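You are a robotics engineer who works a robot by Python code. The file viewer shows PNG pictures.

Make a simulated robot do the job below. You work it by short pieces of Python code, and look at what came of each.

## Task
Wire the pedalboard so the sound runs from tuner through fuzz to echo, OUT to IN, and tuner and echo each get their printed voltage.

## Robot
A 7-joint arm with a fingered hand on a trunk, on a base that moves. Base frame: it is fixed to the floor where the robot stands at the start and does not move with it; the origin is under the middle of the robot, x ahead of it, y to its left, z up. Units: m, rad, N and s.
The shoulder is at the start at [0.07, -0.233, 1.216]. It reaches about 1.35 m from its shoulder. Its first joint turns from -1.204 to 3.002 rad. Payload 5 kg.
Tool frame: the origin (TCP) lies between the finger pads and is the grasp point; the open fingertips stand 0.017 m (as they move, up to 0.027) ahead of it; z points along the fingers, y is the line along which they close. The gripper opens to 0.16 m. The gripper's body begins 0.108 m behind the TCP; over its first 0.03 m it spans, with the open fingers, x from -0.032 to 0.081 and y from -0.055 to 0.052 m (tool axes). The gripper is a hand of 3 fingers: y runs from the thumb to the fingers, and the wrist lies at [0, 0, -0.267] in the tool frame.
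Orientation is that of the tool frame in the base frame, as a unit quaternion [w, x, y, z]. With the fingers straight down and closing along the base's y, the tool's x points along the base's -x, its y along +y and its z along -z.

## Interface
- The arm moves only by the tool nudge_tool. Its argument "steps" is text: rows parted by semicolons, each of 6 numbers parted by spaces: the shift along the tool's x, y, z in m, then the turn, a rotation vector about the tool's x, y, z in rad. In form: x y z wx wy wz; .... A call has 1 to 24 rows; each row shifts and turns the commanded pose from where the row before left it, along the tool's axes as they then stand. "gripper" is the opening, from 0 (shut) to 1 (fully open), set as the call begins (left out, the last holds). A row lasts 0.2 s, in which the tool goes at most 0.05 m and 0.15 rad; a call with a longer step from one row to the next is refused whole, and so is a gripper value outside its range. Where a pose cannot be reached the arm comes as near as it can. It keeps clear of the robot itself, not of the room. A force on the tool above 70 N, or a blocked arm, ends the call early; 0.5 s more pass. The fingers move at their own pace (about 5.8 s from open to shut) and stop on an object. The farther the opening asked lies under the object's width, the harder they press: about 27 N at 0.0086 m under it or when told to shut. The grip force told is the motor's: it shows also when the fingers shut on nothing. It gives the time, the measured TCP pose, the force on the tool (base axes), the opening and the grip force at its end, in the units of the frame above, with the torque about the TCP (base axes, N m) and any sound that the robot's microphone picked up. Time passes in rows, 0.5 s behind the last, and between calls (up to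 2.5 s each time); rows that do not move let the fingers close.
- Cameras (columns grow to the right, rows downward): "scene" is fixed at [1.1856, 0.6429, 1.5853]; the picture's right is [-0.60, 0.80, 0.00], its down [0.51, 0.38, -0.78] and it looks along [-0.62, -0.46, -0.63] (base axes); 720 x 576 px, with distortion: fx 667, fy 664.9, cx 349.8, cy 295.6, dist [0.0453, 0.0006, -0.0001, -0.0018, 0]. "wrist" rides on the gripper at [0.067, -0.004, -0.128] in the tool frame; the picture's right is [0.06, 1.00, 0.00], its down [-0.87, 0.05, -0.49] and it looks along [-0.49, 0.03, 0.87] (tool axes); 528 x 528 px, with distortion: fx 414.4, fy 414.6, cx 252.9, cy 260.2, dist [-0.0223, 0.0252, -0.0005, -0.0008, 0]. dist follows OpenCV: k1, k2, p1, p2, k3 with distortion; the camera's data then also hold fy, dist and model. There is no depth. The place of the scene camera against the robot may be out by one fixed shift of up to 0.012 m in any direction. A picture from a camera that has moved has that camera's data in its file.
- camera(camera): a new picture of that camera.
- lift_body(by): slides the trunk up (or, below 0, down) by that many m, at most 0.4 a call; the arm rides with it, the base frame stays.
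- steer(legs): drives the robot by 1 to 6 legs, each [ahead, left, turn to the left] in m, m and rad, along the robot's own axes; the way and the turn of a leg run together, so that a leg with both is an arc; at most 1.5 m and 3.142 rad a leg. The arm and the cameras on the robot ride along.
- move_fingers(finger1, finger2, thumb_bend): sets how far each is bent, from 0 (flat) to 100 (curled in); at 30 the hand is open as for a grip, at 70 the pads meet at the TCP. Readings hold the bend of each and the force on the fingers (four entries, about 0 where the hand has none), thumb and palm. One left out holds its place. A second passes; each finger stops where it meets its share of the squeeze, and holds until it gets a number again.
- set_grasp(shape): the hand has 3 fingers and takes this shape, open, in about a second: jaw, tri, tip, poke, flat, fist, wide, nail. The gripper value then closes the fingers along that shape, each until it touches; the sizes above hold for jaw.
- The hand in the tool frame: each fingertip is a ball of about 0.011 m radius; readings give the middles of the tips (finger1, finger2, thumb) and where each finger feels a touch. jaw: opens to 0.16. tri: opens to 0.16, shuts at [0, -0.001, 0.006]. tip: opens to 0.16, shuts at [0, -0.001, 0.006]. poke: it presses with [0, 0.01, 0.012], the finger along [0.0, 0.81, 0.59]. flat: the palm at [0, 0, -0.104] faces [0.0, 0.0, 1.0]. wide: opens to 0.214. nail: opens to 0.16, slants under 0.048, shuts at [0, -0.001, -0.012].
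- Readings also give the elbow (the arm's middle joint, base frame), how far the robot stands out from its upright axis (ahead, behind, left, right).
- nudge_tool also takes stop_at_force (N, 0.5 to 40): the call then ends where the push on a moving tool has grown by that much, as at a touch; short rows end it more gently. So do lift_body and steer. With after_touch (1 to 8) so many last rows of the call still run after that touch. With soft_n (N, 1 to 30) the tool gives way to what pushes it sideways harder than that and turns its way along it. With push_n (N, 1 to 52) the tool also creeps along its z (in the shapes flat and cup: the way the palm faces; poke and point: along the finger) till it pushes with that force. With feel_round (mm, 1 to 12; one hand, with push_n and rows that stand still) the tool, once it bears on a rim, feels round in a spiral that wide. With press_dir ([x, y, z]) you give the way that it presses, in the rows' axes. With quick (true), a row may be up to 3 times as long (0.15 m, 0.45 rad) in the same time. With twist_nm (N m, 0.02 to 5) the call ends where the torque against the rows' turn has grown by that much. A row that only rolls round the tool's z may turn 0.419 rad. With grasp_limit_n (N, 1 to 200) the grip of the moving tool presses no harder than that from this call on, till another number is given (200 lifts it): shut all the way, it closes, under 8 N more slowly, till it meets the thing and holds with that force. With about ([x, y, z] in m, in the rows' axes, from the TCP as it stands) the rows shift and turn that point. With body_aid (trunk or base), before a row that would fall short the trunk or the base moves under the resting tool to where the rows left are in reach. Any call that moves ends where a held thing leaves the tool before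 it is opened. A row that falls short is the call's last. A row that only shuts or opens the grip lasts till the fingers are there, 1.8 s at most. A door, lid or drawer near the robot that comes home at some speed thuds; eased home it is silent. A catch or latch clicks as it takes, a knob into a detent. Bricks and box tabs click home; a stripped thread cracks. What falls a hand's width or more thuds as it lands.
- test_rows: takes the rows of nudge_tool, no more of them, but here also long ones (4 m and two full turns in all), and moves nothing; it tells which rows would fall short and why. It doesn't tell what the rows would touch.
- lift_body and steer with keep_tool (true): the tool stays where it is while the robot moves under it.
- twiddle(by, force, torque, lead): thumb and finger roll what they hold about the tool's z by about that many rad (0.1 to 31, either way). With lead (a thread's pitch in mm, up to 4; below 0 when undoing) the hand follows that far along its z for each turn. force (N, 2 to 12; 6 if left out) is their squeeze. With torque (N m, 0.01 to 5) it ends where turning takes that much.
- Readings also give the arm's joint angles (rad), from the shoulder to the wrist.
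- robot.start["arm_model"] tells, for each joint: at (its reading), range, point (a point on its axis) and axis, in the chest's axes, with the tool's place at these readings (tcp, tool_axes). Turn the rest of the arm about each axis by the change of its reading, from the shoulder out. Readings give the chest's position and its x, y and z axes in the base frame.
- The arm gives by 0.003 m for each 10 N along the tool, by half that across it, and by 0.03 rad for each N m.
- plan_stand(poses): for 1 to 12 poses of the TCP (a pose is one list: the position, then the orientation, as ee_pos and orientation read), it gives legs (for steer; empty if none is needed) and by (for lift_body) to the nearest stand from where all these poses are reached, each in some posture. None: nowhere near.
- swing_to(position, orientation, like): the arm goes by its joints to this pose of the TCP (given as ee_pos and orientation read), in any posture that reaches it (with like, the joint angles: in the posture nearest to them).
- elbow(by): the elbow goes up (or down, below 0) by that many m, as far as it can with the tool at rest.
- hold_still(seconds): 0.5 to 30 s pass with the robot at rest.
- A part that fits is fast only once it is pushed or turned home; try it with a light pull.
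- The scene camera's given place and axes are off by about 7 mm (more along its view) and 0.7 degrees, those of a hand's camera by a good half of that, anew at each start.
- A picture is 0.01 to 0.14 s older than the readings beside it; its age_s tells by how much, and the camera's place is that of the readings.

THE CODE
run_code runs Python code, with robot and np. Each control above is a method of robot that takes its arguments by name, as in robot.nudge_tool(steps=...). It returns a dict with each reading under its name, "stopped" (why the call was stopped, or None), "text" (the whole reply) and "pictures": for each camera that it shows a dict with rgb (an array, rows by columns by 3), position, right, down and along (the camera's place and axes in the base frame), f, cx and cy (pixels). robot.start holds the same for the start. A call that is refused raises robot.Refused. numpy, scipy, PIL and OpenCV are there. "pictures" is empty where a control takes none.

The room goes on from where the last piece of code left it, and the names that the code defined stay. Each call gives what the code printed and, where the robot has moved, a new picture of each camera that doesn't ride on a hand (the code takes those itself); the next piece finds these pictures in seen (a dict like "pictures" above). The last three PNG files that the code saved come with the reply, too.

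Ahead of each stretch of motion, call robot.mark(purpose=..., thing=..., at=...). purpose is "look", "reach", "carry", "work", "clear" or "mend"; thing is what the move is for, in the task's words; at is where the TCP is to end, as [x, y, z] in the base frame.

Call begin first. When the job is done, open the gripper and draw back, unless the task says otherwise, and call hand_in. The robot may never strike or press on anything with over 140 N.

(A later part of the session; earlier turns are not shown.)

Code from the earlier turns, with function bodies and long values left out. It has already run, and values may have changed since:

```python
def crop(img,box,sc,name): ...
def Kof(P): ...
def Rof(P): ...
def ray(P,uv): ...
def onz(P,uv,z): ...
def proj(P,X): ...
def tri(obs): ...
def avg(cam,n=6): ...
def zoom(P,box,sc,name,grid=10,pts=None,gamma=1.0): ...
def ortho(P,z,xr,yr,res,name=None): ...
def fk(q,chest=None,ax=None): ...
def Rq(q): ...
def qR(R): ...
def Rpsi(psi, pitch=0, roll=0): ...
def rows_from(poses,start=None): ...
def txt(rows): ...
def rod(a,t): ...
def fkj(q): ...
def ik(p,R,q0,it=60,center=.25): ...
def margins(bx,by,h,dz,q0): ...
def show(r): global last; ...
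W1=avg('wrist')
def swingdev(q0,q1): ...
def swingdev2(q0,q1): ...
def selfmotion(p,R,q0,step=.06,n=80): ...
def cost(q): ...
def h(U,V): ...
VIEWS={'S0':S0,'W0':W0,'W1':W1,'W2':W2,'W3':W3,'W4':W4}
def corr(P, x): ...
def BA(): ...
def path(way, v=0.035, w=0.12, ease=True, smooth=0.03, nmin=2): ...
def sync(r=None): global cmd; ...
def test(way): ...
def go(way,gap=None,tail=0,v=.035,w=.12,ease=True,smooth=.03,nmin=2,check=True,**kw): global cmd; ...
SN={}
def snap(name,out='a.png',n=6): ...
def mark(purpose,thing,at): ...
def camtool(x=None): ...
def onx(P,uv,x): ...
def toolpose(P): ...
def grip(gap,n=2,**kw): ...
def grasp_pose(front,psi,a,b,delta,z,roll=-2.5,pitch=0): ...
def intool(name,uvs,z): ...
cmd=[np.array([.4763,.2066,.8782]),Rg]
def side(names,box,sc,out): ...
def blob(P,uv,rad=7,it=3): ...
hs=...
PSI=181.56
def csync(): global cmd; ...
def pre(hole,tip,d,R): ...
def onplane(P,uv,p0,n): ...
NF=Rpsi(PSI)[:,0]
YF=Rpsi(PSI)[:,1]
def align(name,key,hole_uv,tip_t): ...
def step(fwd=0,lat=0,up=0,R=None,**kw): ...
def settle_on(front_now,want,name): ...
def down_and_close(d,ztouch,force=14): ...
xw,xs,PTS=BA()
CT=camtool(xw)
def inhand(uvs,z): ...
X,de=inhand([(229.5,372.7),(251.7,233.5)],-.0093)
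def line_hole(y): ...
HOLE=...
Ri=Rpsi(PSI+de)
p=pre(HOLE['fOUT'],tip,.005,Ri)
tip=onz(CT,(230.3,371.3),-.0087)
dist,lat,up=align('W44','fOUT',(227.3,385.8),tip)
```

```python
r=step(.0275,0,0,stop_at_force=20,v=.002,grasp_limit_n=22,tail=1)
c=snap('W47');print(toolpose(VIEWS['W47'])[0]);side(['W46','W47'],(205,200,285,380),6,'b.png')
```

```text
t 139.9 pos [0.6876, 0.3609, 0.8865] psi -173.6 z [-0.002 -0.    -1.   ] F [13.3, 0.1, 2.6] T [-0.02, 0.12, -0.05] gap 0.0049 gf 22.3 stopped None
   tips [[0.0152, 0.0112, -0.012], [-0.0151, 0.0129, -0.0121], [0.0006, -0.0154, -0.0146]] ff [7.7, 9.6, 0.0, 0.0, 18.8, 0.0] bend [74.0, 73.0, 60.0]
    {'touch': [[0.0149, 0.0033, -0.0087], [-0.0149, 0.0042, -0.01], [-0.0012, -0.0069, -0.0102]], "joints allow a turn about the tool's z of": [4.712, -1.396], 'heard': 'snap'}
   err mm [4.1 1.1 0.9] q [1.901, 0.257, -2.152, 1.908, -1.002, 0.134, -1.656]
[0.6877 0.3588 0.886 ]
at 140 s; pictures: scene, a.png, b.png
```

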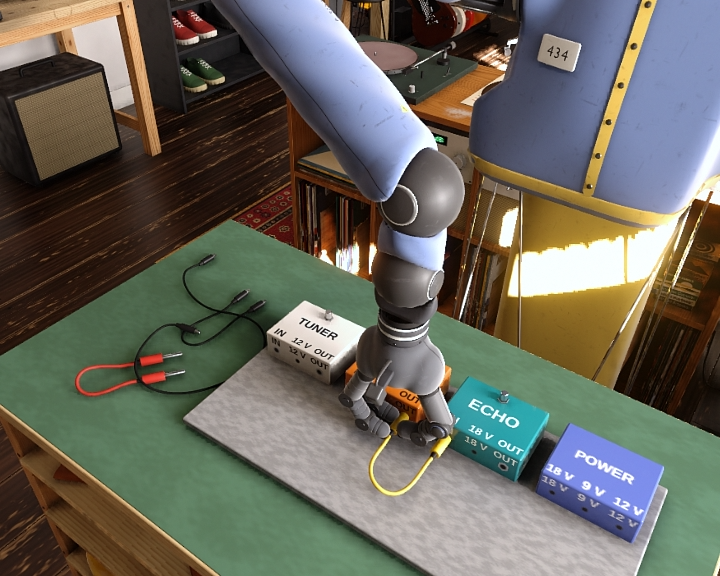

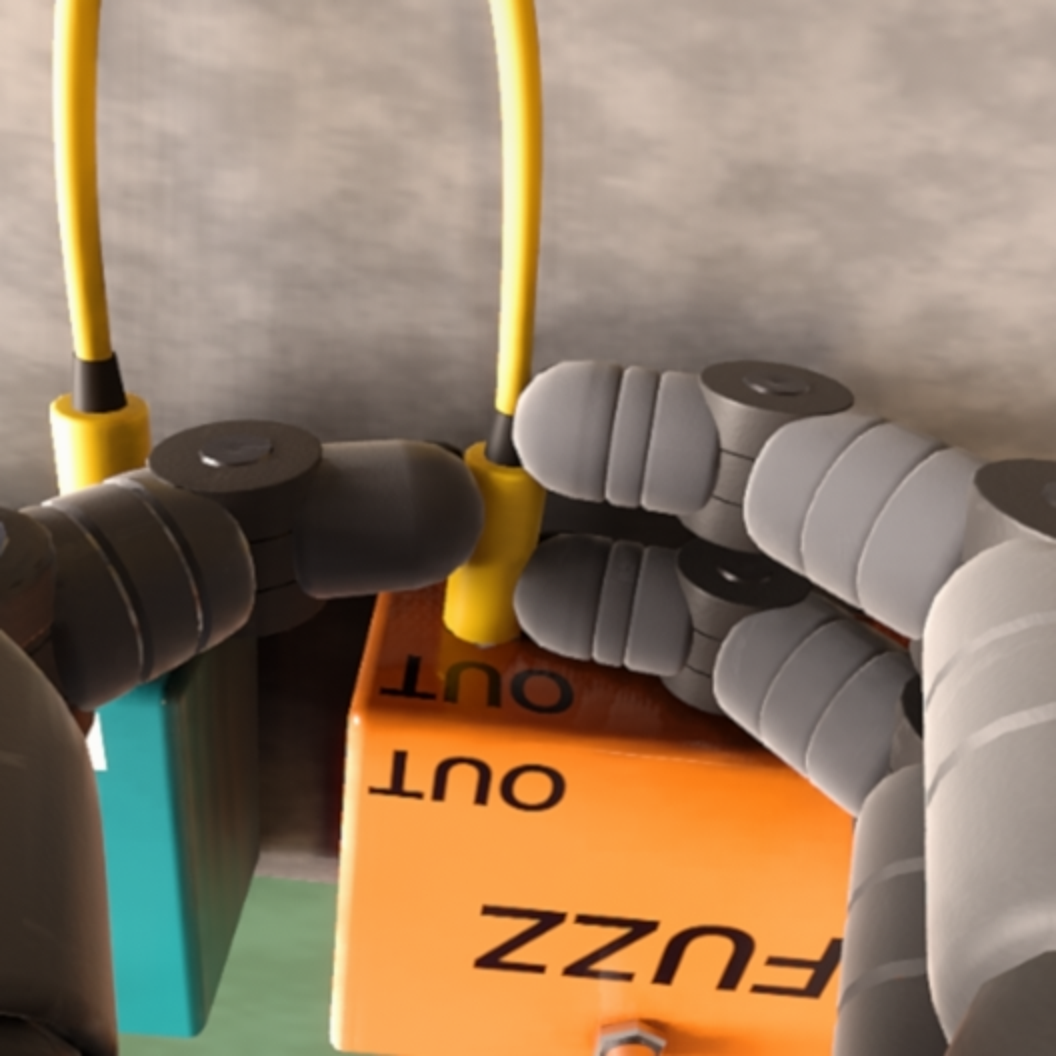

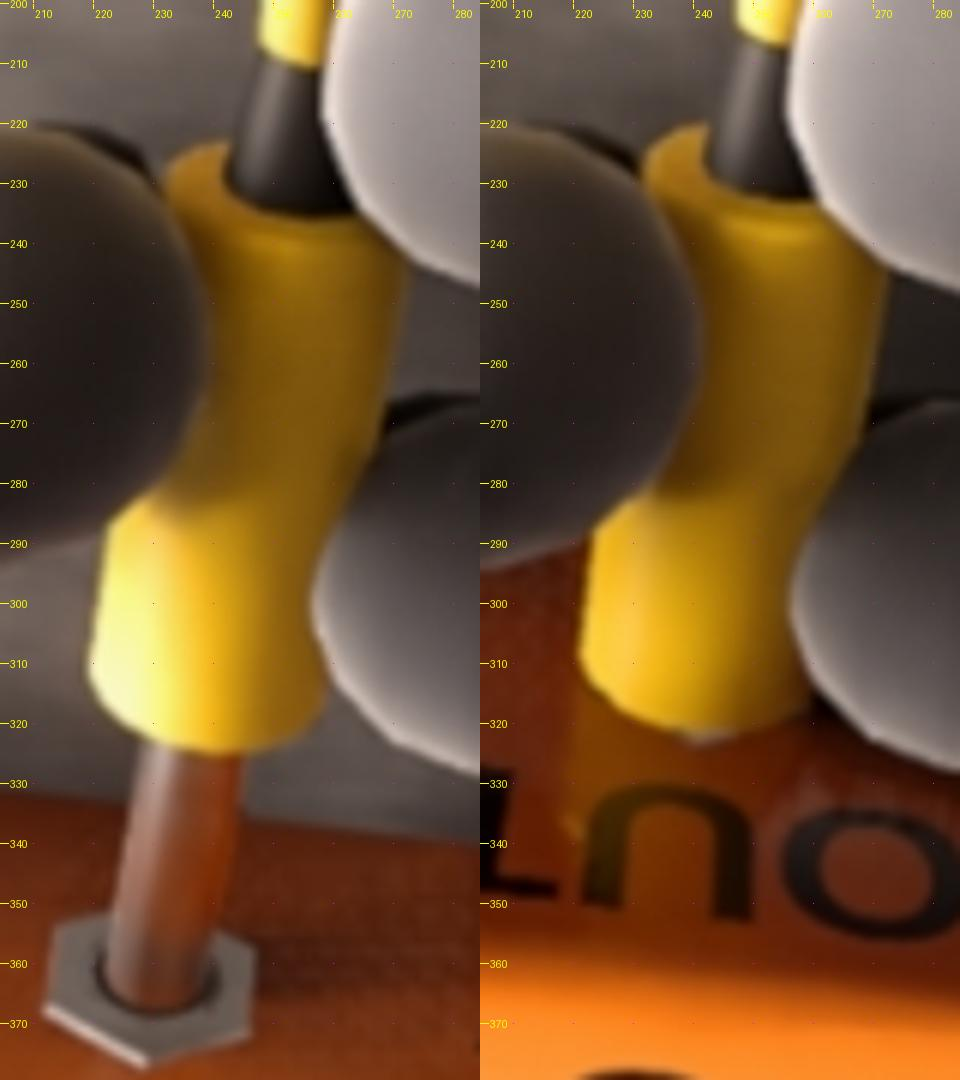

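```python
r=step(-.0068,0,0,v=.0017,tail=2)
c=snap('W48',None);side(['W47','W48'],(205,280,285,360),7,'b.png')
mark('clear','yellow patch lead',[.70,.36,.93])
r=grip(.018,n=1,grasp_limit_n=14)
mark('reach','red patch lead',[.80,.005,.858])
r=go([(cmd[0]+[.006,0,.04],cmd[1]),([.76,.20,.945],Rpsi(165)),([.797,.011,.905],Rpsi(142))],v=.03,w=.1,smooth=.05)
c=snap('W49');zoom(SN['W49'],(340,380,480,520),7,'c.png',grid=20)
```

```text
t 141.4 pos [0.6897, 0.3606, 0.887] psi -173.5 z [-0.002 -0.    -1.   ] F [-5.5, 0.6, 3.7] T [-0.04, -0.06, -0.02] gap 0.0049 gf 21.7 stopped None
   tips [[0.0152, 0.0112, -0.012], [-0.0151, 0.0129, -0.0121], [0.0006, -0.0154, -0.0146]] ff [7.2, 9.4, 0.0, 0.0, 19.8, 0.0] bend [74.0, 73.0, 60.0]
    {'mean force': [-5.4, 0.79, 2.65], 'touch': [[0.0141, 0.0045, -0.0093], [-0.0146, 0.0049, -0.0104], [-0.0006, -0.0071, -0.0116]], "joints allow a turn about the tool's z of": [4.712, -1.396]}
   err mm [-0.6  0.6  1.4] q [1.897, 0.257, -2.154, 1.901, -1.002, 0.138, -1.667]
t 143.3 pos [0.6893, 0.3609, 0.8873] psi -173.5 z [-0.002 -0.    -1.   ] F [0.9, 0.4, 1.1] T [-0.03, 0.0, -0.04] gap 0.0181 gf 0.1 stopped None
   tips [[0.0147, 0.0207, -0.0124], [-0.0154, 0.0204, -0.012], [0.0006, -0.0214, -0.0131]] ff [0.0, 0.0, 0.1, 0.1, 0.0, 0.0] bend [71.0, 71.0, 56.0]
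    {'mean force': [0.59, 0.27, 0.35], "joints allow a turn about the tool's z of": [4.712, -1.396]}
t 146.9 pos [0.7976, 0.0119, 0.9061] psi 142.2 z [-0.005  0.004 -1.   ] F [-0.6, -0.5, 0.7] T [-0.01, 0.01, 0.01] gap 0.0184 gf 0.1 stopped None
   tips [[0.0147, 0.0207, -0.0124], [-0.0154, 0.0204, -0.012], [0.0006, -0.0214, -0.0131]] ff [0.1, 0.0, 0.0, 0.0, 0.0, 0.0] bend [71.0, 71.0, 56.0]
    {"joints allow a turn about the tool's z of": [4.538, -1.571]}
   err mm [0.6 0.9 1.1] q [1.922, 0.74, -2.222, 1.724, -1.117, 0.188, -1.539]
at 147 s; pictures: scene, b.png, a.png, c.png
```

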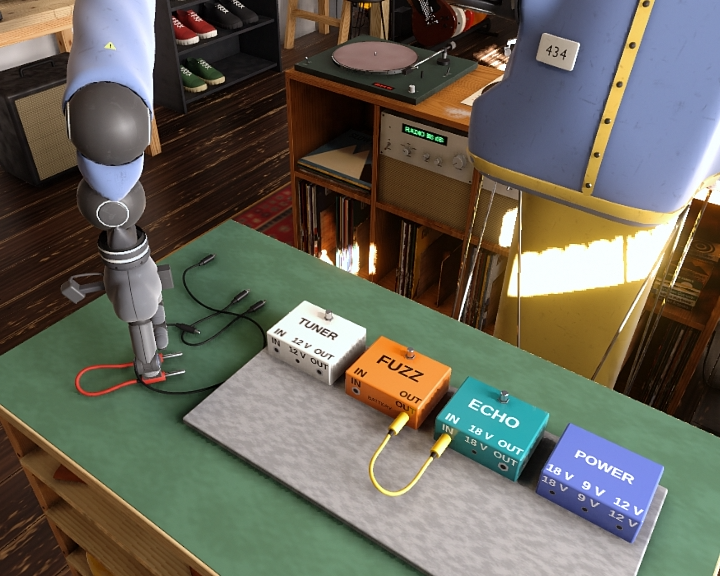

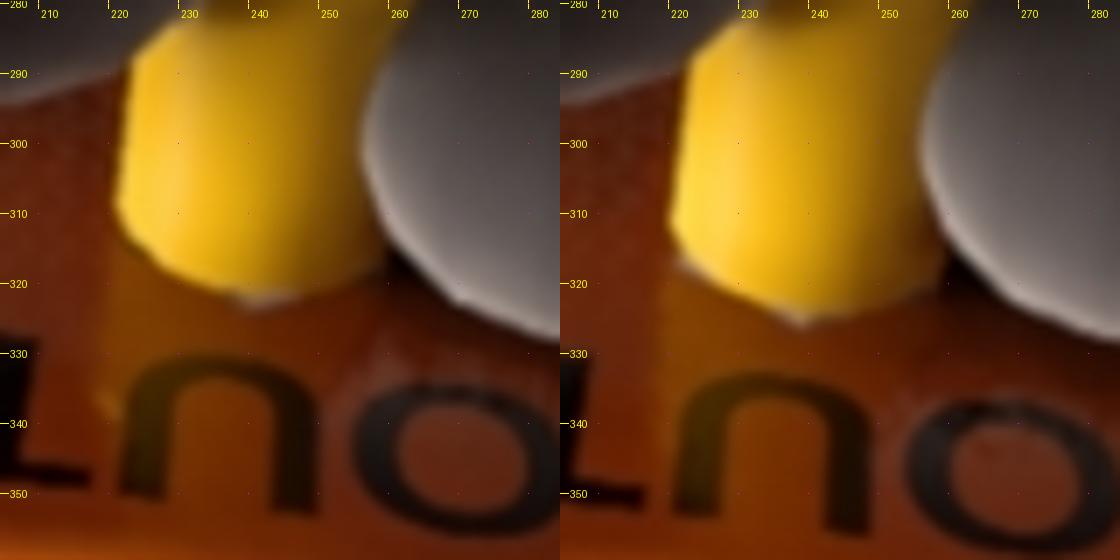

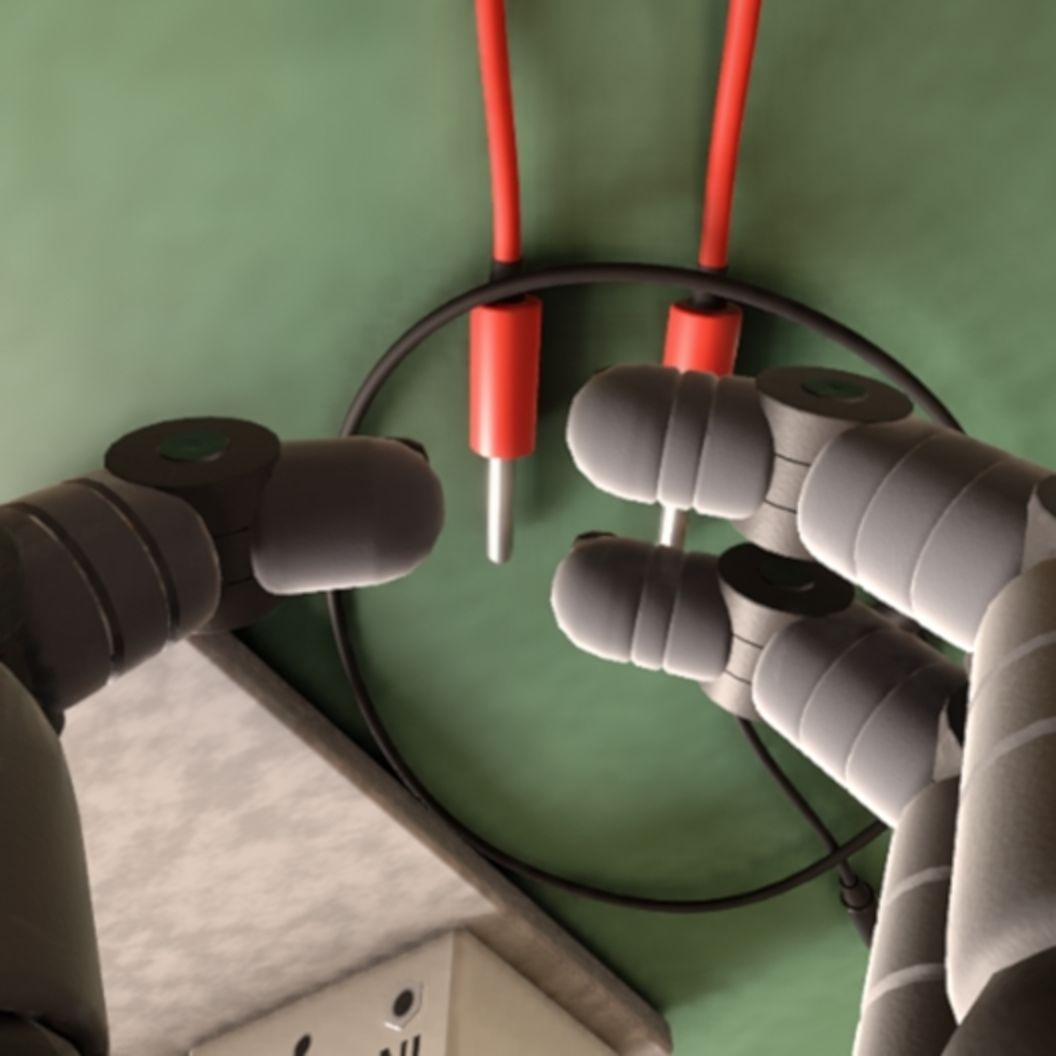

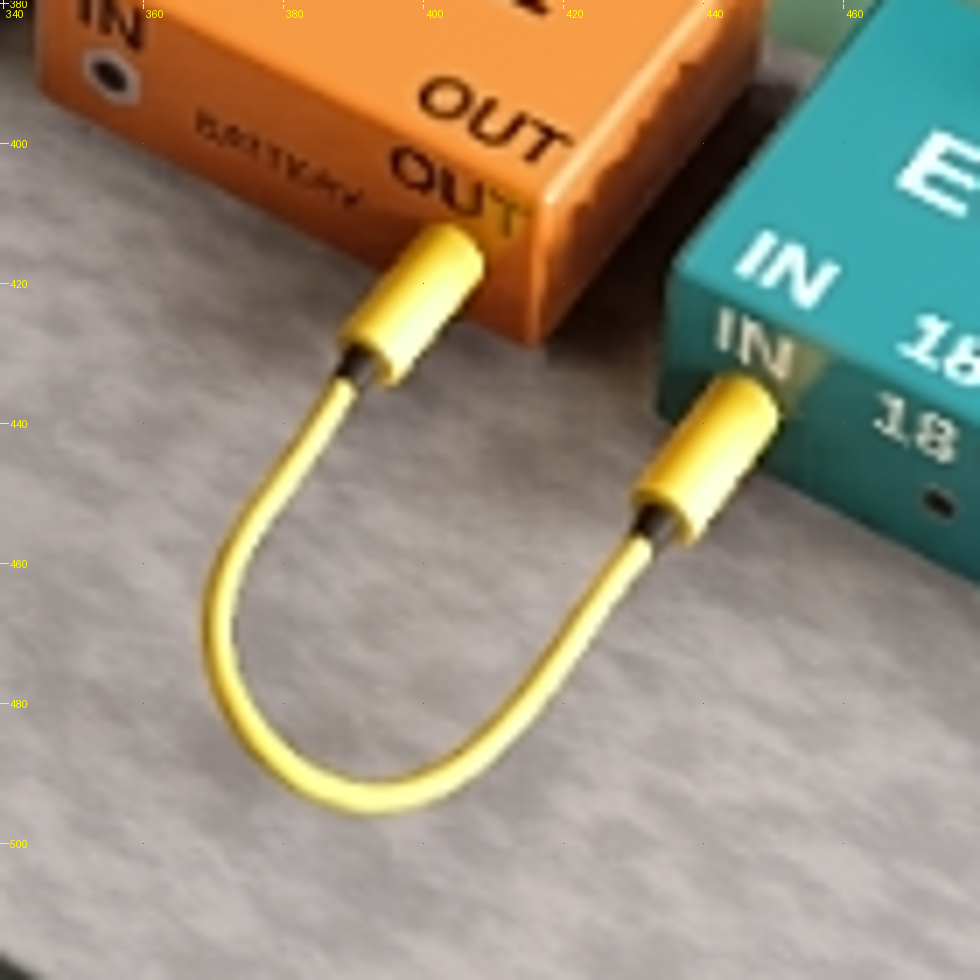

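```python
print('R2');o2=intool('W49',[h(499,558),h(503,448),h(506,305)],.8672)
print('R1');o1=intool('W49',[h(671,540),h(675,512),h(705,311)],.8672)
c=corr(VIEWS['W49'],xw)
for uv,z in [((505,288),.8725),((610,270),.8725),((710,281),.8725),((800,315),.87),((880,360),.867),((955,425),.865),((400,350),.869),((348,430),.865),((335,610),.863)]: print(onz(c,h(*uv),z))
c1=corr(W1,xw)
for uv in [(558,482),(523,513),(492,549),(609,519),(574,548),(541,584)]: print(onz(c1,h(*uv),.8672))
ortho(c1,.865,(0.49,0.92),(-0.2,0.15),0.00033,'a.png');
```

```text
R2
[0.7662 0.0333 0.8672] [-39.8   1.4  38. ]
[0.789  0.0164 0.8672] [-11.5   0.8  38. ]
[ 0.8142 -0.0019  0.8672] [19.7 -0.3 37.9]
heading 143.8 len [28.3 31.2]
R1
[ 0.7479 -0.0024  0.8672] [-32.4  40.8  38. ]
[ 0.7539 -0.0067  0.8672] [-25.   40.6  38. ]
[ 0.7909 -0.0339  0.8672] [20.9 39.4 37.8]
heading 143.7 len [ 7.4 45.9]
[ 0.8182 -0.0044  0.8725]
[ 0.8098 -0.0227  0.8725]
[ 0.7973 -0.0372  0.8725]
[ 0.7806 -0.0489  0.87  ]
[ 0.7615 -0.0589  0.867 ]
[ 0.7374 -0.067   0.865 ]
[0.8193 0.0207 0.869 ]
[0.8108 0.0425 0.865 ]
[0.7746 0.0776 0.863 ]
[0.7425 0.0035 0.8672]
[ 0.7644 -0.0157  0.8672]
[ 0.7908 -0.0331  0.8672]
[0.7656 0.0361 0.8672]
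[0.7871 0.0171 0.8672]
[ 0.8148 -0.0012  0.8672]
at 147 s; pictures: a.png
```

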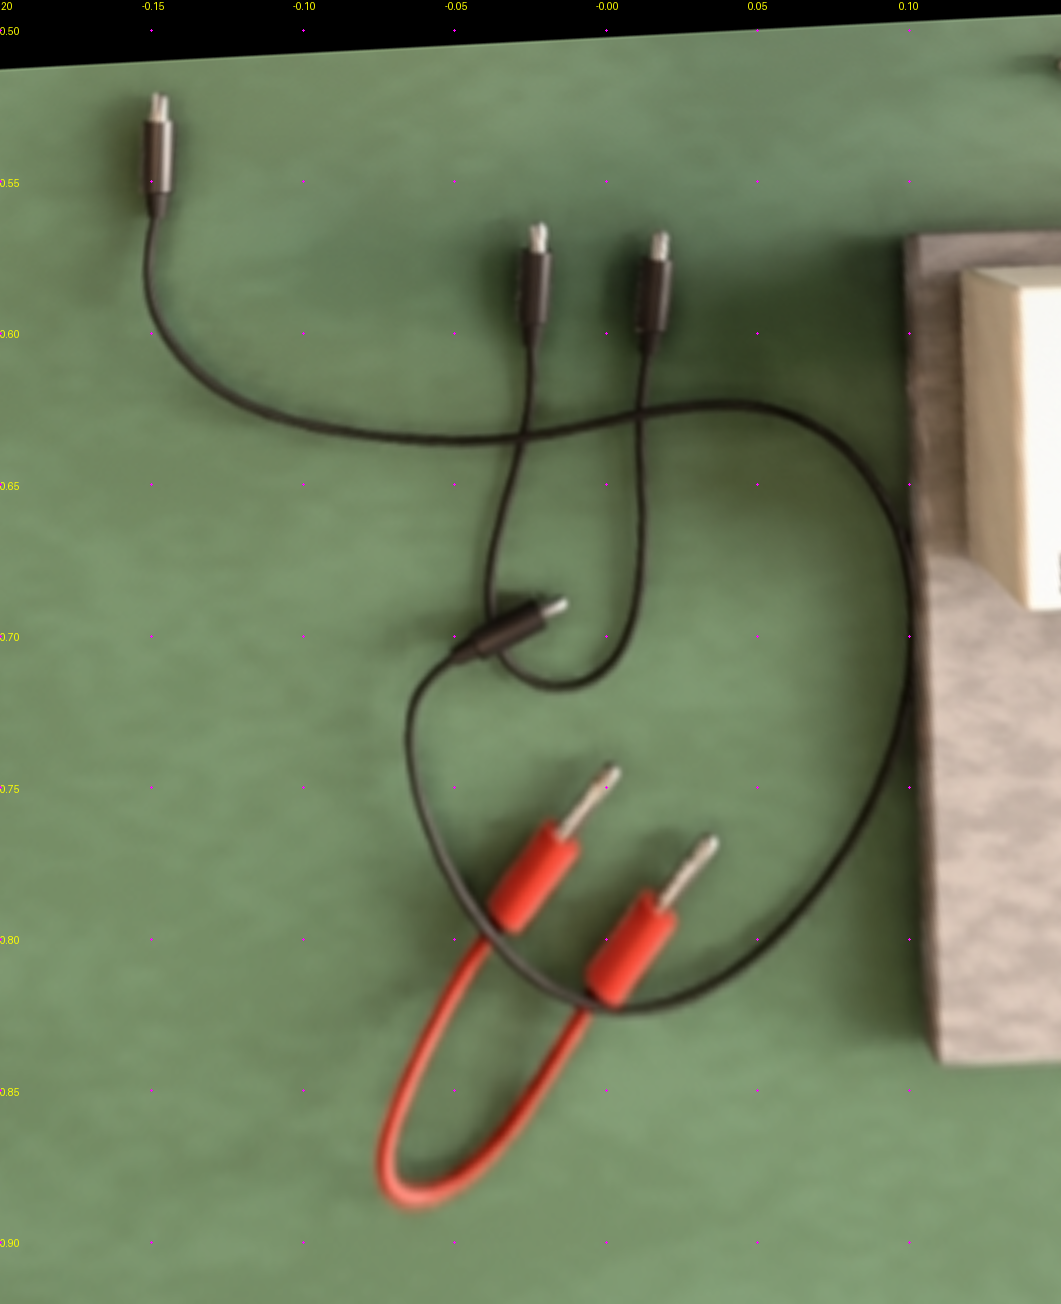

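```python
pg,Rg=grasp_pose([.7885,.0168],143.8,.011,-.001,-1,.8615,roll=-3)
mark('reach','red patch lead',pg)
r=go([(pg+[0,0,.008],Rg)],v=.012,w=.1)
r=go([(pg,Rg)],v=.002,stop_at_force=2.5,ease=False,check=False)
c=snap('W50');print(toolpose(VIEWS['W50'])[0],pg)
```

```text
t 148.5 pos [0.8005, 0.0116, 0.87] psi 142.7 z [-0.031 -0.04  -0.999] F [-0.6, 0.1, 0.0] T [0.11, 0.01, 0.02] gap 0.0184 gf 0.1 stopped None
   tips [[0.0147, 0.0207, -0.0124], [-0.0154, 0.0204, -0.012], [0.0006, -0.0214, -0.0131]] ff [0.0, 0.0, 0.0, 0.1, 0.1, 0.0] bend [71.0, 71.0, 56.0]
    {"joints allow a turn about the tool's z of": [4.538, -1.571]}
   err mm [2.5 0.5 0.5] q [1.841, 0.714, -2.18, 1.679, -1.164, 0.148, -1.56]
t 150.2 pos [0.7997, 0.0111, 0.865] psi 142.8 z [-0.031 -0.042 -0.999] F [0.7, 0.5, 0.3] T [-0.01, -0.01, 0.02] gap 0.0184 gf 0.0 stopped stopped in row 5: the force on the tool changed by as much as was asked; the commanded pose now lies on the row's line, as far along as the tool got
   tips [[0.0154, 0.0194, -0.0118], [-0.0154, 0.0204, -0.012], [0.0006, -0.0214, -0.0131]] ff [0.5, 0.0, 0.0, 0.0, 0.0, 0.1] bend [71.0, 71.0, 56.0]
    {'touch': [[0.0155, 0.0376, -0.0069], None, None], "joints allow a turn about the tool's z of": [4.538, -1.571], 'stopped in row 5': "the force on the tool changed by as much as was asked; the commanded pose now lies on the row's line, as far along as the tool got"}
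[0.8005 0.0113 0.8642] [0.798  0.0111 0.8615]
at 151 s; pictures: scene, a.png
```

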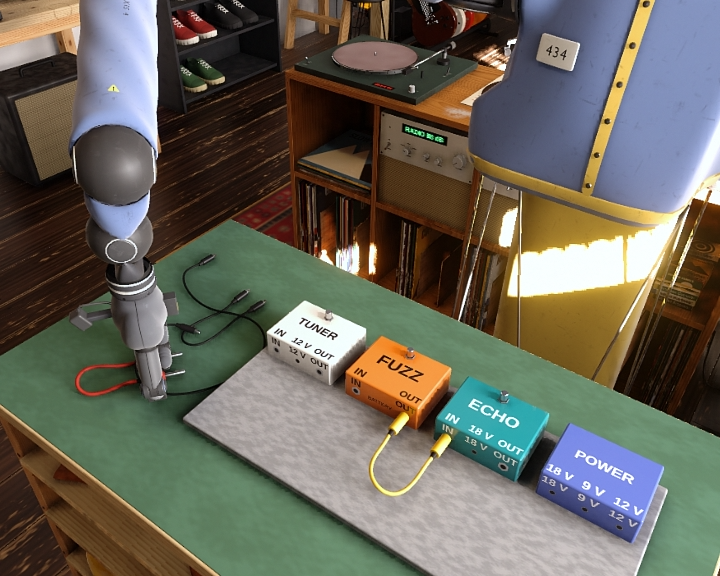

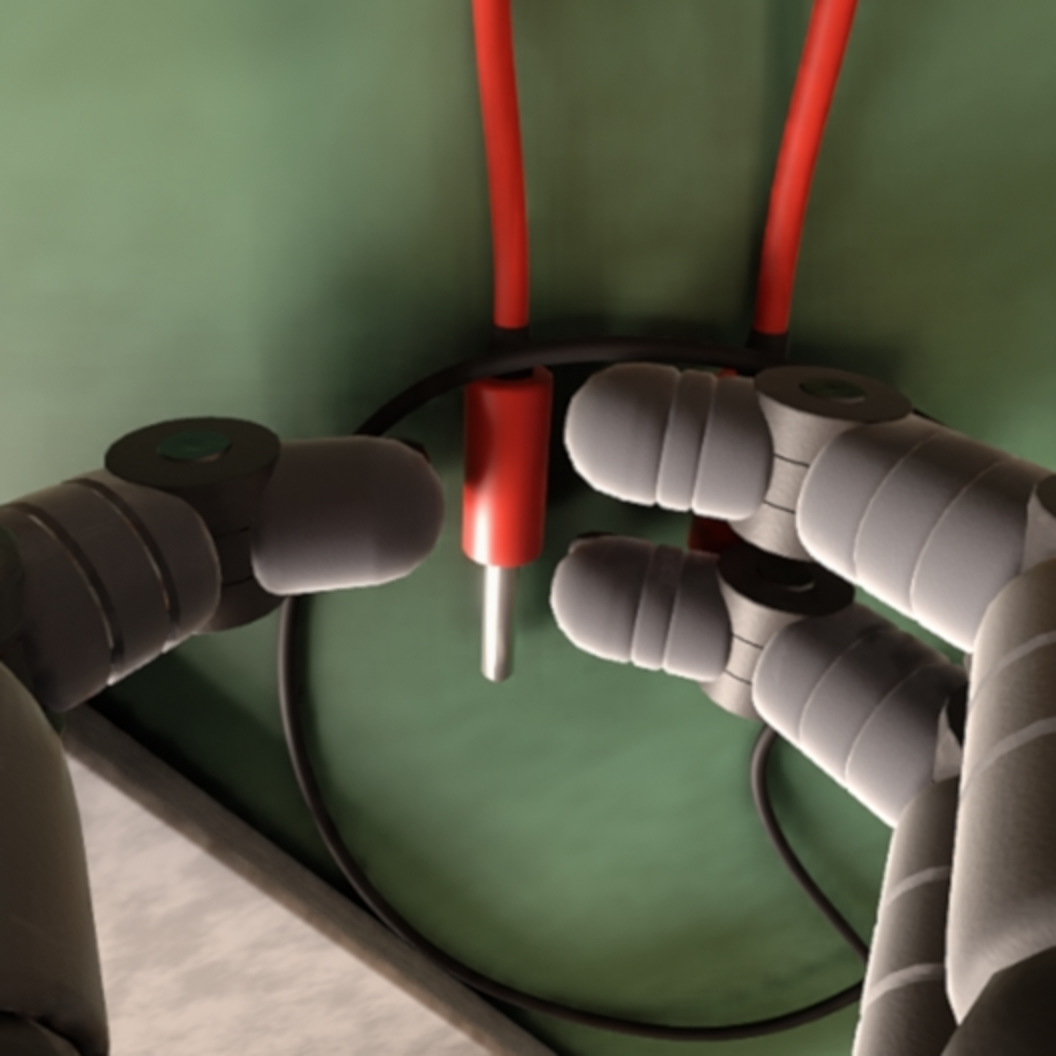

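```python
csync()
r=grip(0,n=2,grasp_limit_n=5)
c=snap('W51','b.png')
mark('carry','red patch lead',[.7287,.0564,.865])
r=go([([.775,.034,.8652],Rpsi(148,0,-3)),([.7287,.0564,.865],Rpsi(166,0,-3))],v=.008,w=.06,smooth=.06)
c=snap('W52');zoom(SN['W52'],(60,260,280,430),5,'c.png',grid=20)
```

```text
t 152.0 pos [0.7991, 0.0111, 0.8664] psi 142.8 z [-0.029 -0.043 -0.999] F [0.3, 0.1, 4.1] T [-0.02, 0.01, -0.01] gap 0.0041 gf 5.1 stopped None
   tips [[0.0146, 0.0132, -0.0108], [-0.0148, 0.0128, -0.0109], [0.0, -0.0158, -0.0124]] ff [4.3, 2.8, 0.0, 0.1, 5.3, 0.0] bend [73.0, 73.0, 60.0]
    {'mean force': [-0.16, -0.07, 2.08], 'touch': [[0.0133, 0.0048, -0.0035], [-0.011, 0.006, -0.0018], [0.001, -0.0082, -0.0019]], "joints allow a turn about the tool's z of": [4.538, -1.571]}
t 155.0 pos [0.7267, 0.0542, 0.8649] psi 165.8 z [-0.008 -0.051 -0.999] F [2.4, -6.2, 2.8] T [0.2, -0.01, -0.16] gap 0.0032 gf 5.3 stopped None
   tips [[0.0146, 0.0132, -0.0108], [-0.0148, 0.0128, -0.0109], [0.0, -0.0156, -0.0115]] ff [4.2, 3.8, 0.0, 0.0, 14.2, 0.1] bend [73.0, 73.0, 60.0]
    {'touch': [[0.0128, 0.0063, -0.0021], [-0.0112, 0.0058, -0.0019], [0.0009, -0.0069, -0.0008]], "joints allow a turn about the tool's z of": [4.887, -1.222]}
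   err mm [-2.  -2.2 -0.1] q [1.871, 0.723, -2.204, 1.89, -1.136, 0.061, -1.784]
at 155 s; pictures: scene, b.png, a.png, c.png
```

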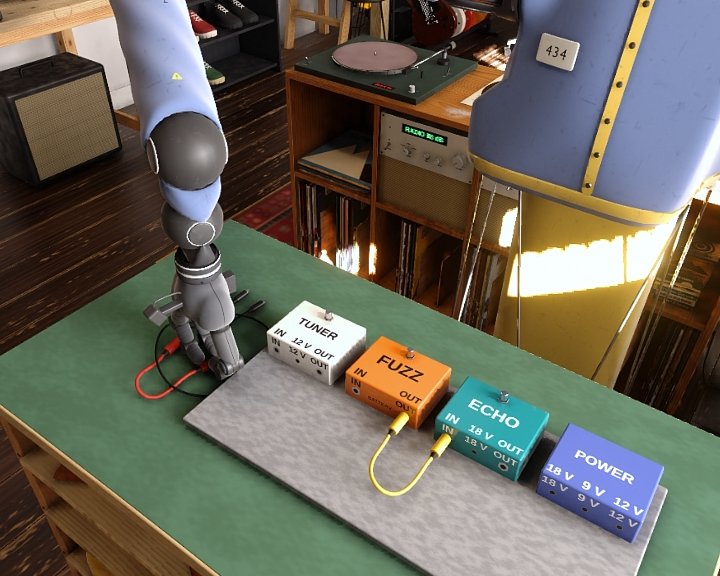

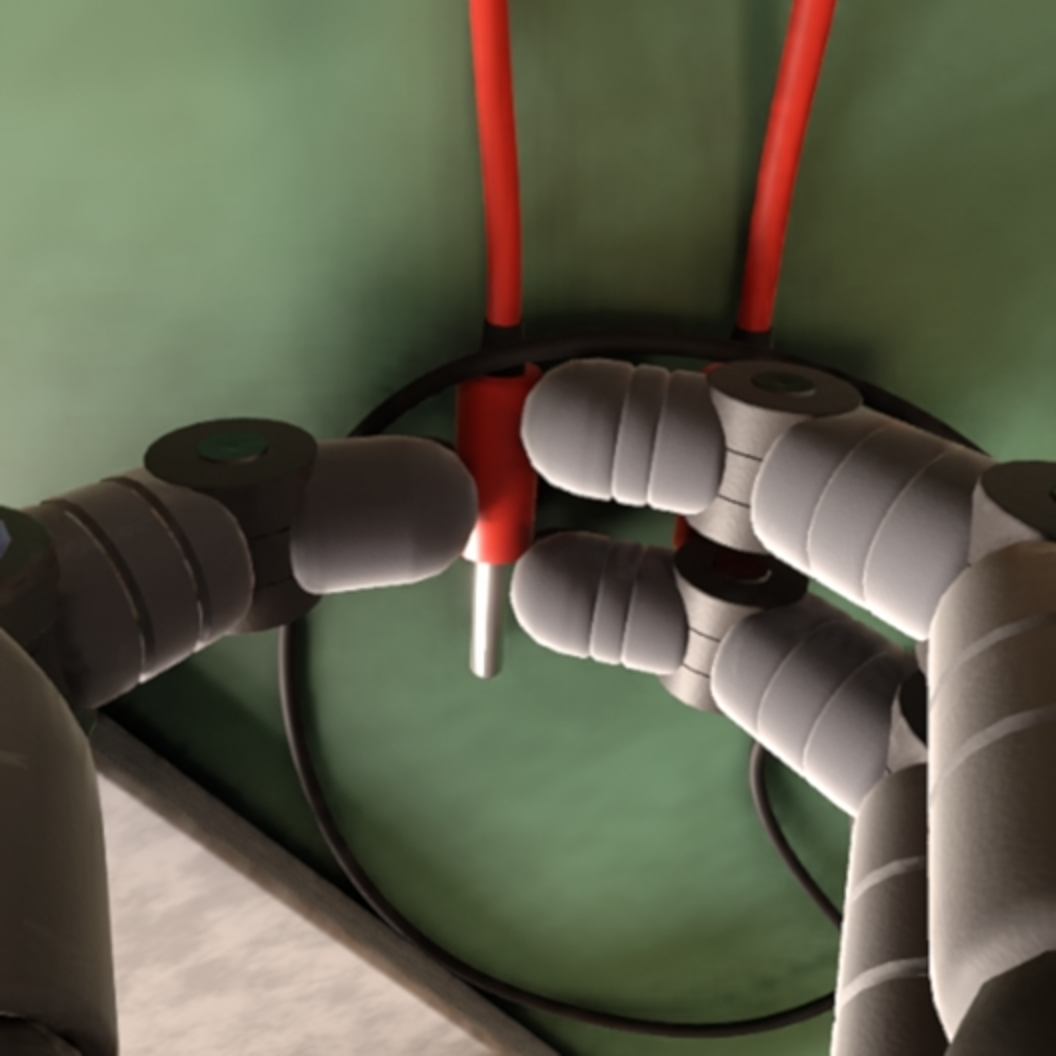

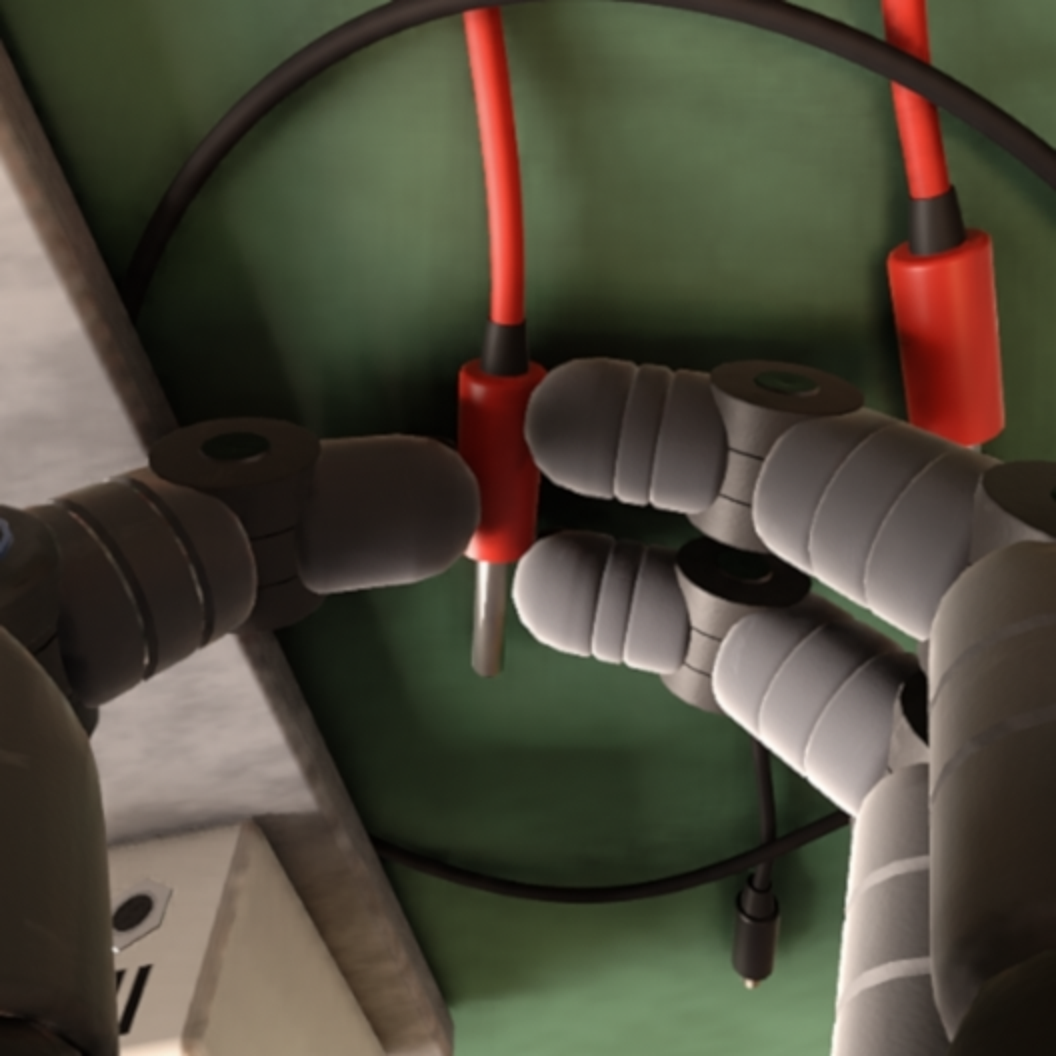

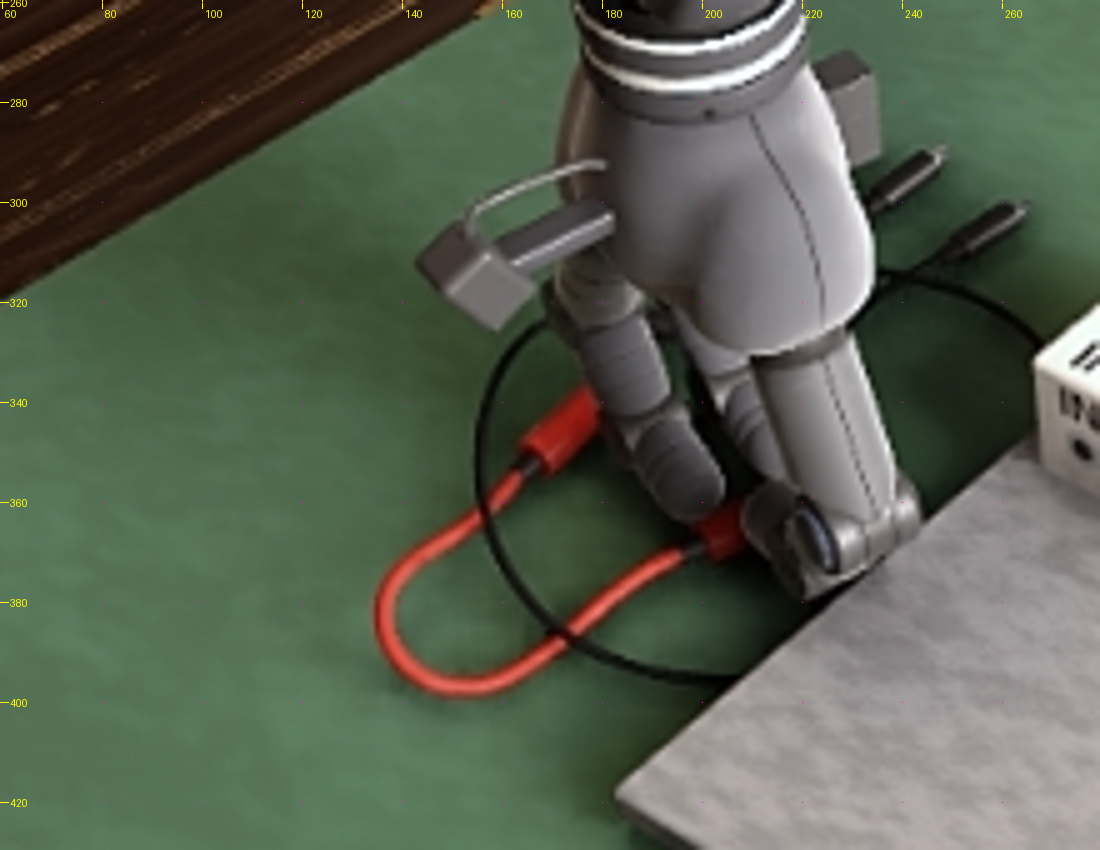

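```python
r=go([([.7245,.0455,.8645],Rpsi(168,0,-2))],v=.005,w=.05)
mark('reach','red patch lead',[.735,.043,.858])
r=grip(.016,n=1,grasp_limit_n=14)
c=snap('W53');print(toolpose(VIEWS['W53'])[0])
```

```text
t 156.3 pos [0.7222, 0.0459, 0.8651] psi 168.2 z [-0.01  -0.035 -0.999] F [-0.3, 1.1, 1.8] T [-0.01, 0.0, -0.01] gap 0.0037 gf 5.1 stopped None
   tips [[0.0146, 0.0132, -0.0108], [-0.0148, 0.0128, -0.0109], [-0.0002, -0.0154, -0.0125]] ff [3.2, 2.7, 0.1, 0.0, 7.2, 0.0] bend [73.0, 73.0, 60.0]
    {'touch': [[0.0132, 0.0047, -0.0019], [-0.0112, 0.0061, -0.0004], [0.0026, -0.0079, -0.001]], "joints allow a turn about the tool's z of": [4.887, -1.222]}
   err mm [-2.3  0.4  0.6] q [1.876, 0.752, -2.21, 1.902, -1.124, 0.058, -1.843]
t 157.7 pos [0.7236, 0.0453, 0.8642] psi 168.2 z [-0.01  -0.035 -0.999] F [0.0, 0.8, 0.3] T [-0.02, 0.0, -0.03] gap 0.0163 gf 0.0 stopped None
   tips [[0.0156, 0.0192, -0.0111], [-0.0142, 0.0187, -0.0123], [-0.0002, -0.0206, -0.0132]] ff [0.1, 0.0, 0.0, 0.0, 0.0, 0.0] bend [71.0, 71.0, 57.0]
    {'mean force': [-0.18, 0.42, 0.83], "joints allow a turn about the tool's z of": [4.887, -1.222]}
[0.7227 0.0452 0.8651]
at 158 s; pictures: scene, a.png
```

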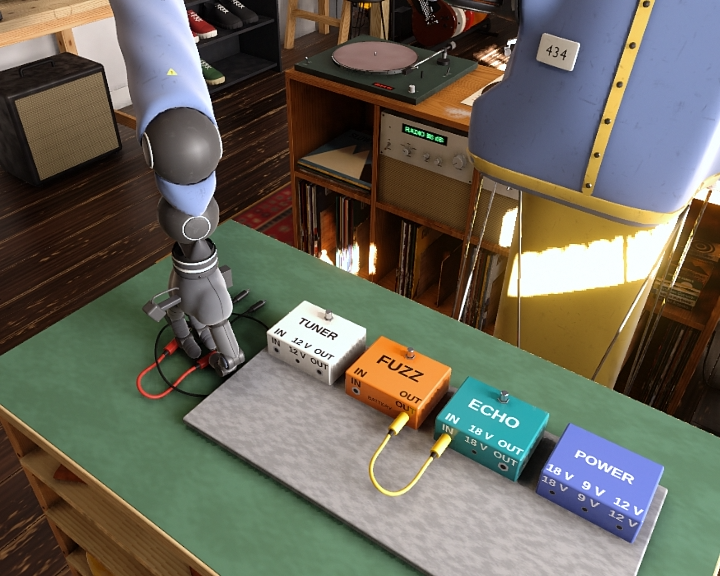

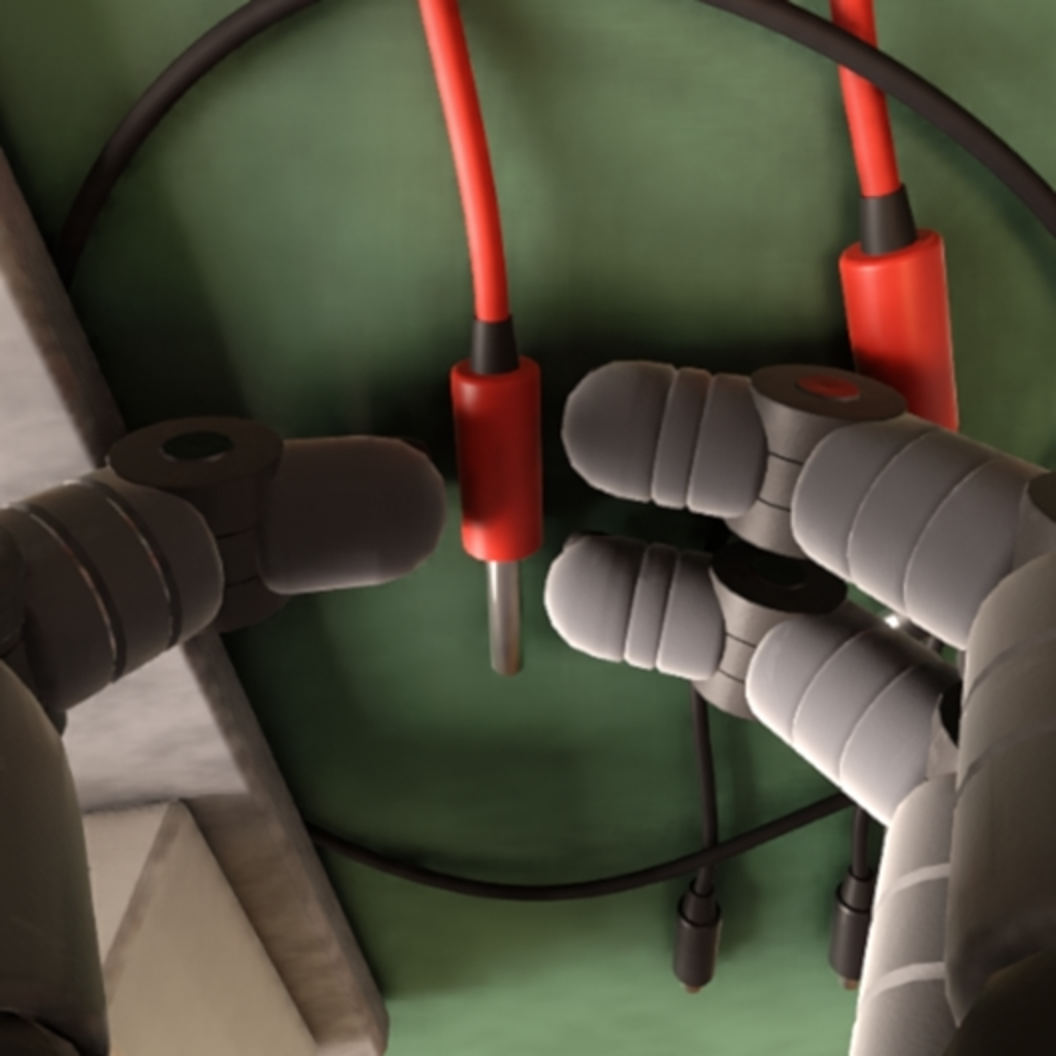

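```python
o=intool('W53',[h(507,668),h(502,545),h(496,374)],.8672)
o1=intool('W53',[h(908,420),h(892,250)],.8672)
c=corr(VIEWS['W53'],xw);print('board edge',onz(c,h(0,270),.8755),onz(c,h(85,460),.8755),onz(c,h(250,780),.8755))
pg,Rg=grasp_pose(o[1],173.3,.0248,-.0003,6,.858,roll=-.5)
print(pg,'thumb dip',pg+Rg@[0,-.044,-.022],'f1 dip',pg+Rg@[.015,.042,-.022],'f2 dip',pg+Rg@[-.015,.042,-.022],'f2',pg+Rg@[-.015,.019,-.012])
```

```text
[0.6834 0.0499 0.8672] [-39.4   3.6  -1.9]
[0.711  0.0466 0.8672] [-11.7   1.1  -2.1]
[0.7422 0.0427 0.8672] [19.7 -1.5 -2.2]
heading 173.1 len [27.8 31.4]
[ 0.7237 -0.0229  0.8672] [15.  66.5  0.3]
[ 0.7519 -0.0181  0.8672] [41.6 56.  -0.2]
heading 189.8 len [28.6]
board edge [0.7705 0.1063 0.8755] [0.7417 0.1064 0.8755] [0.6712 0.1026 0.8755]
[0.7357 0.044  0.858 ] thumb dip [0.7362 0.0882 0.8796] f1 dip [0.7502 0.002  0.8804] f2 dip [0.7202 0.0024 0.8804] f2 [0.7205 0.0253 0.8702]
at 158 s; pictures: none, as the robot has not moved
```

```python
r=go([(pg+[.0005,0,.005],Rg)],v=.005,w=.06)
c=snap('W54','b.png');print(toolpose(VIEWS['W54'])[0],pg)
d=settle_on(o[1],[-.025,-.0025],'W54');print(d)
def down_and_close(d,ztouch,force=14,push=4):
    r=go([(np.r_[(cmd[0]+d)[:2],ztouch+.002],cmd[1]),(np.r_[(cmd[0]+d)[:2],ztouch-.003],cmd[1])],v=.002,stop_at_force=3,ease=False,check=False,smooth=0)
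    t=[p for p in (r.get('touch') or []) if p]
    if any(abs(p[1])>.03 for p in t): print('KNUCKLE TOUCH');return
    r=grip(0,n=5,push_n=push,grasp_limit_n=force);csync()
down_and_close(d*.7,.858,24,6)
c=snap('W55');print(toolpose(VIEWS['W55'])[0]);zoom(VIEWS['W55'],(190,190,300,400),5,'c.png',gamma=.7)
```

```text
t 159.3 pos [0.7359, 0.045, 0.8619] psi 179.3 z [-0.    -0.014 -1.   ] F [-0.2, -0.5, 0.2] T [0.01, 0.01, 0.01] gap 0.0167 gf 0.1 stopped None
   tips [[0.0143, 0.0191, -0.0117], [-0.0142, 0.0187, -0.0123], [-0.0002, -0.0206, -0.0132]] ff [0.0, 0.0, 0.1, 0.0, 0.0, 0.0] bend [71.0, 71.0, 57.0]
    {"joints allow a turn about the tool's z of": [5.061, -0.873]}
   err mm [-0.3  1.  -1.1] q [1.836, 0.771, -2.159, 1.873, -1.138, 0.052, -2.077]
[0.7364 0.0439 0.8625] [0.7357 0.044  0.858 ]
[-0.0004 -0.0001  0.    ]
t 160.9 pos [0.7359, 0.0449, 0.8579] psi 179.3 z [-0.    -0.014 -1.   ] F [1.1, 0.1, 2.0] T [0.02, -0.02, -0.02] gap 0.0167 gf 0.1 stopped stopped in row 5: the force on the tool changed by as much as was asked; the commanded pose now lies on the row's line, as far along as the tool got
   tips [[0.0143, 0.0191, -0.0117], [-0.0148, 0.0171, -0.0114], [-0.0005, -0.0199, -0.0132]] ff [0.0, 0.0, 0.0, 0.0, 1.2, 0.0] bend [71.0, 71.0, 57.0]
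    {'touch': [None, None, [-0.0004, -0.02, -0.001]], "joints allow a turn about the tool's z of": [5.061, -0.873], 'stopped in row 5': "the force on the tool changed by as much as was asked; the commanded pose now lies on the row's line, as far along as the tool got"}
t 163.3 pos [0.7349, 0.044, 0.8583] psi 179.4 z [-0.002 -0.014 -1.   ] F [1.4, -0.5, 5.2] T [-0.06, 0.03, 0.01] gap 0.0071 gf 24.2 stopped None
   tips [[0.0144, 0.0113, -0.0127], [-0.015, 0.0145, -0.0136], [-0.0003, -0.0137, -0.015]] ff [7.6, 11.7, 0.0, 0.0, 20.2, 0.0] bend [74.0, 73.0, 86.0]
    {'mean force': [0.77, -0.06, 6.0], 'touch': [[0.0142, 0.0057, -0.0114], [-0.0149, 0.0063, -0.0103], [-0.0012, -0.0069, -0.012]], "joints allow a turn about the tool's z of": [5.061, -0.873]}
[0.7353 0.0435 0.8577]
at 165 s; pictures: scene, b.png, a.png, c.png
```

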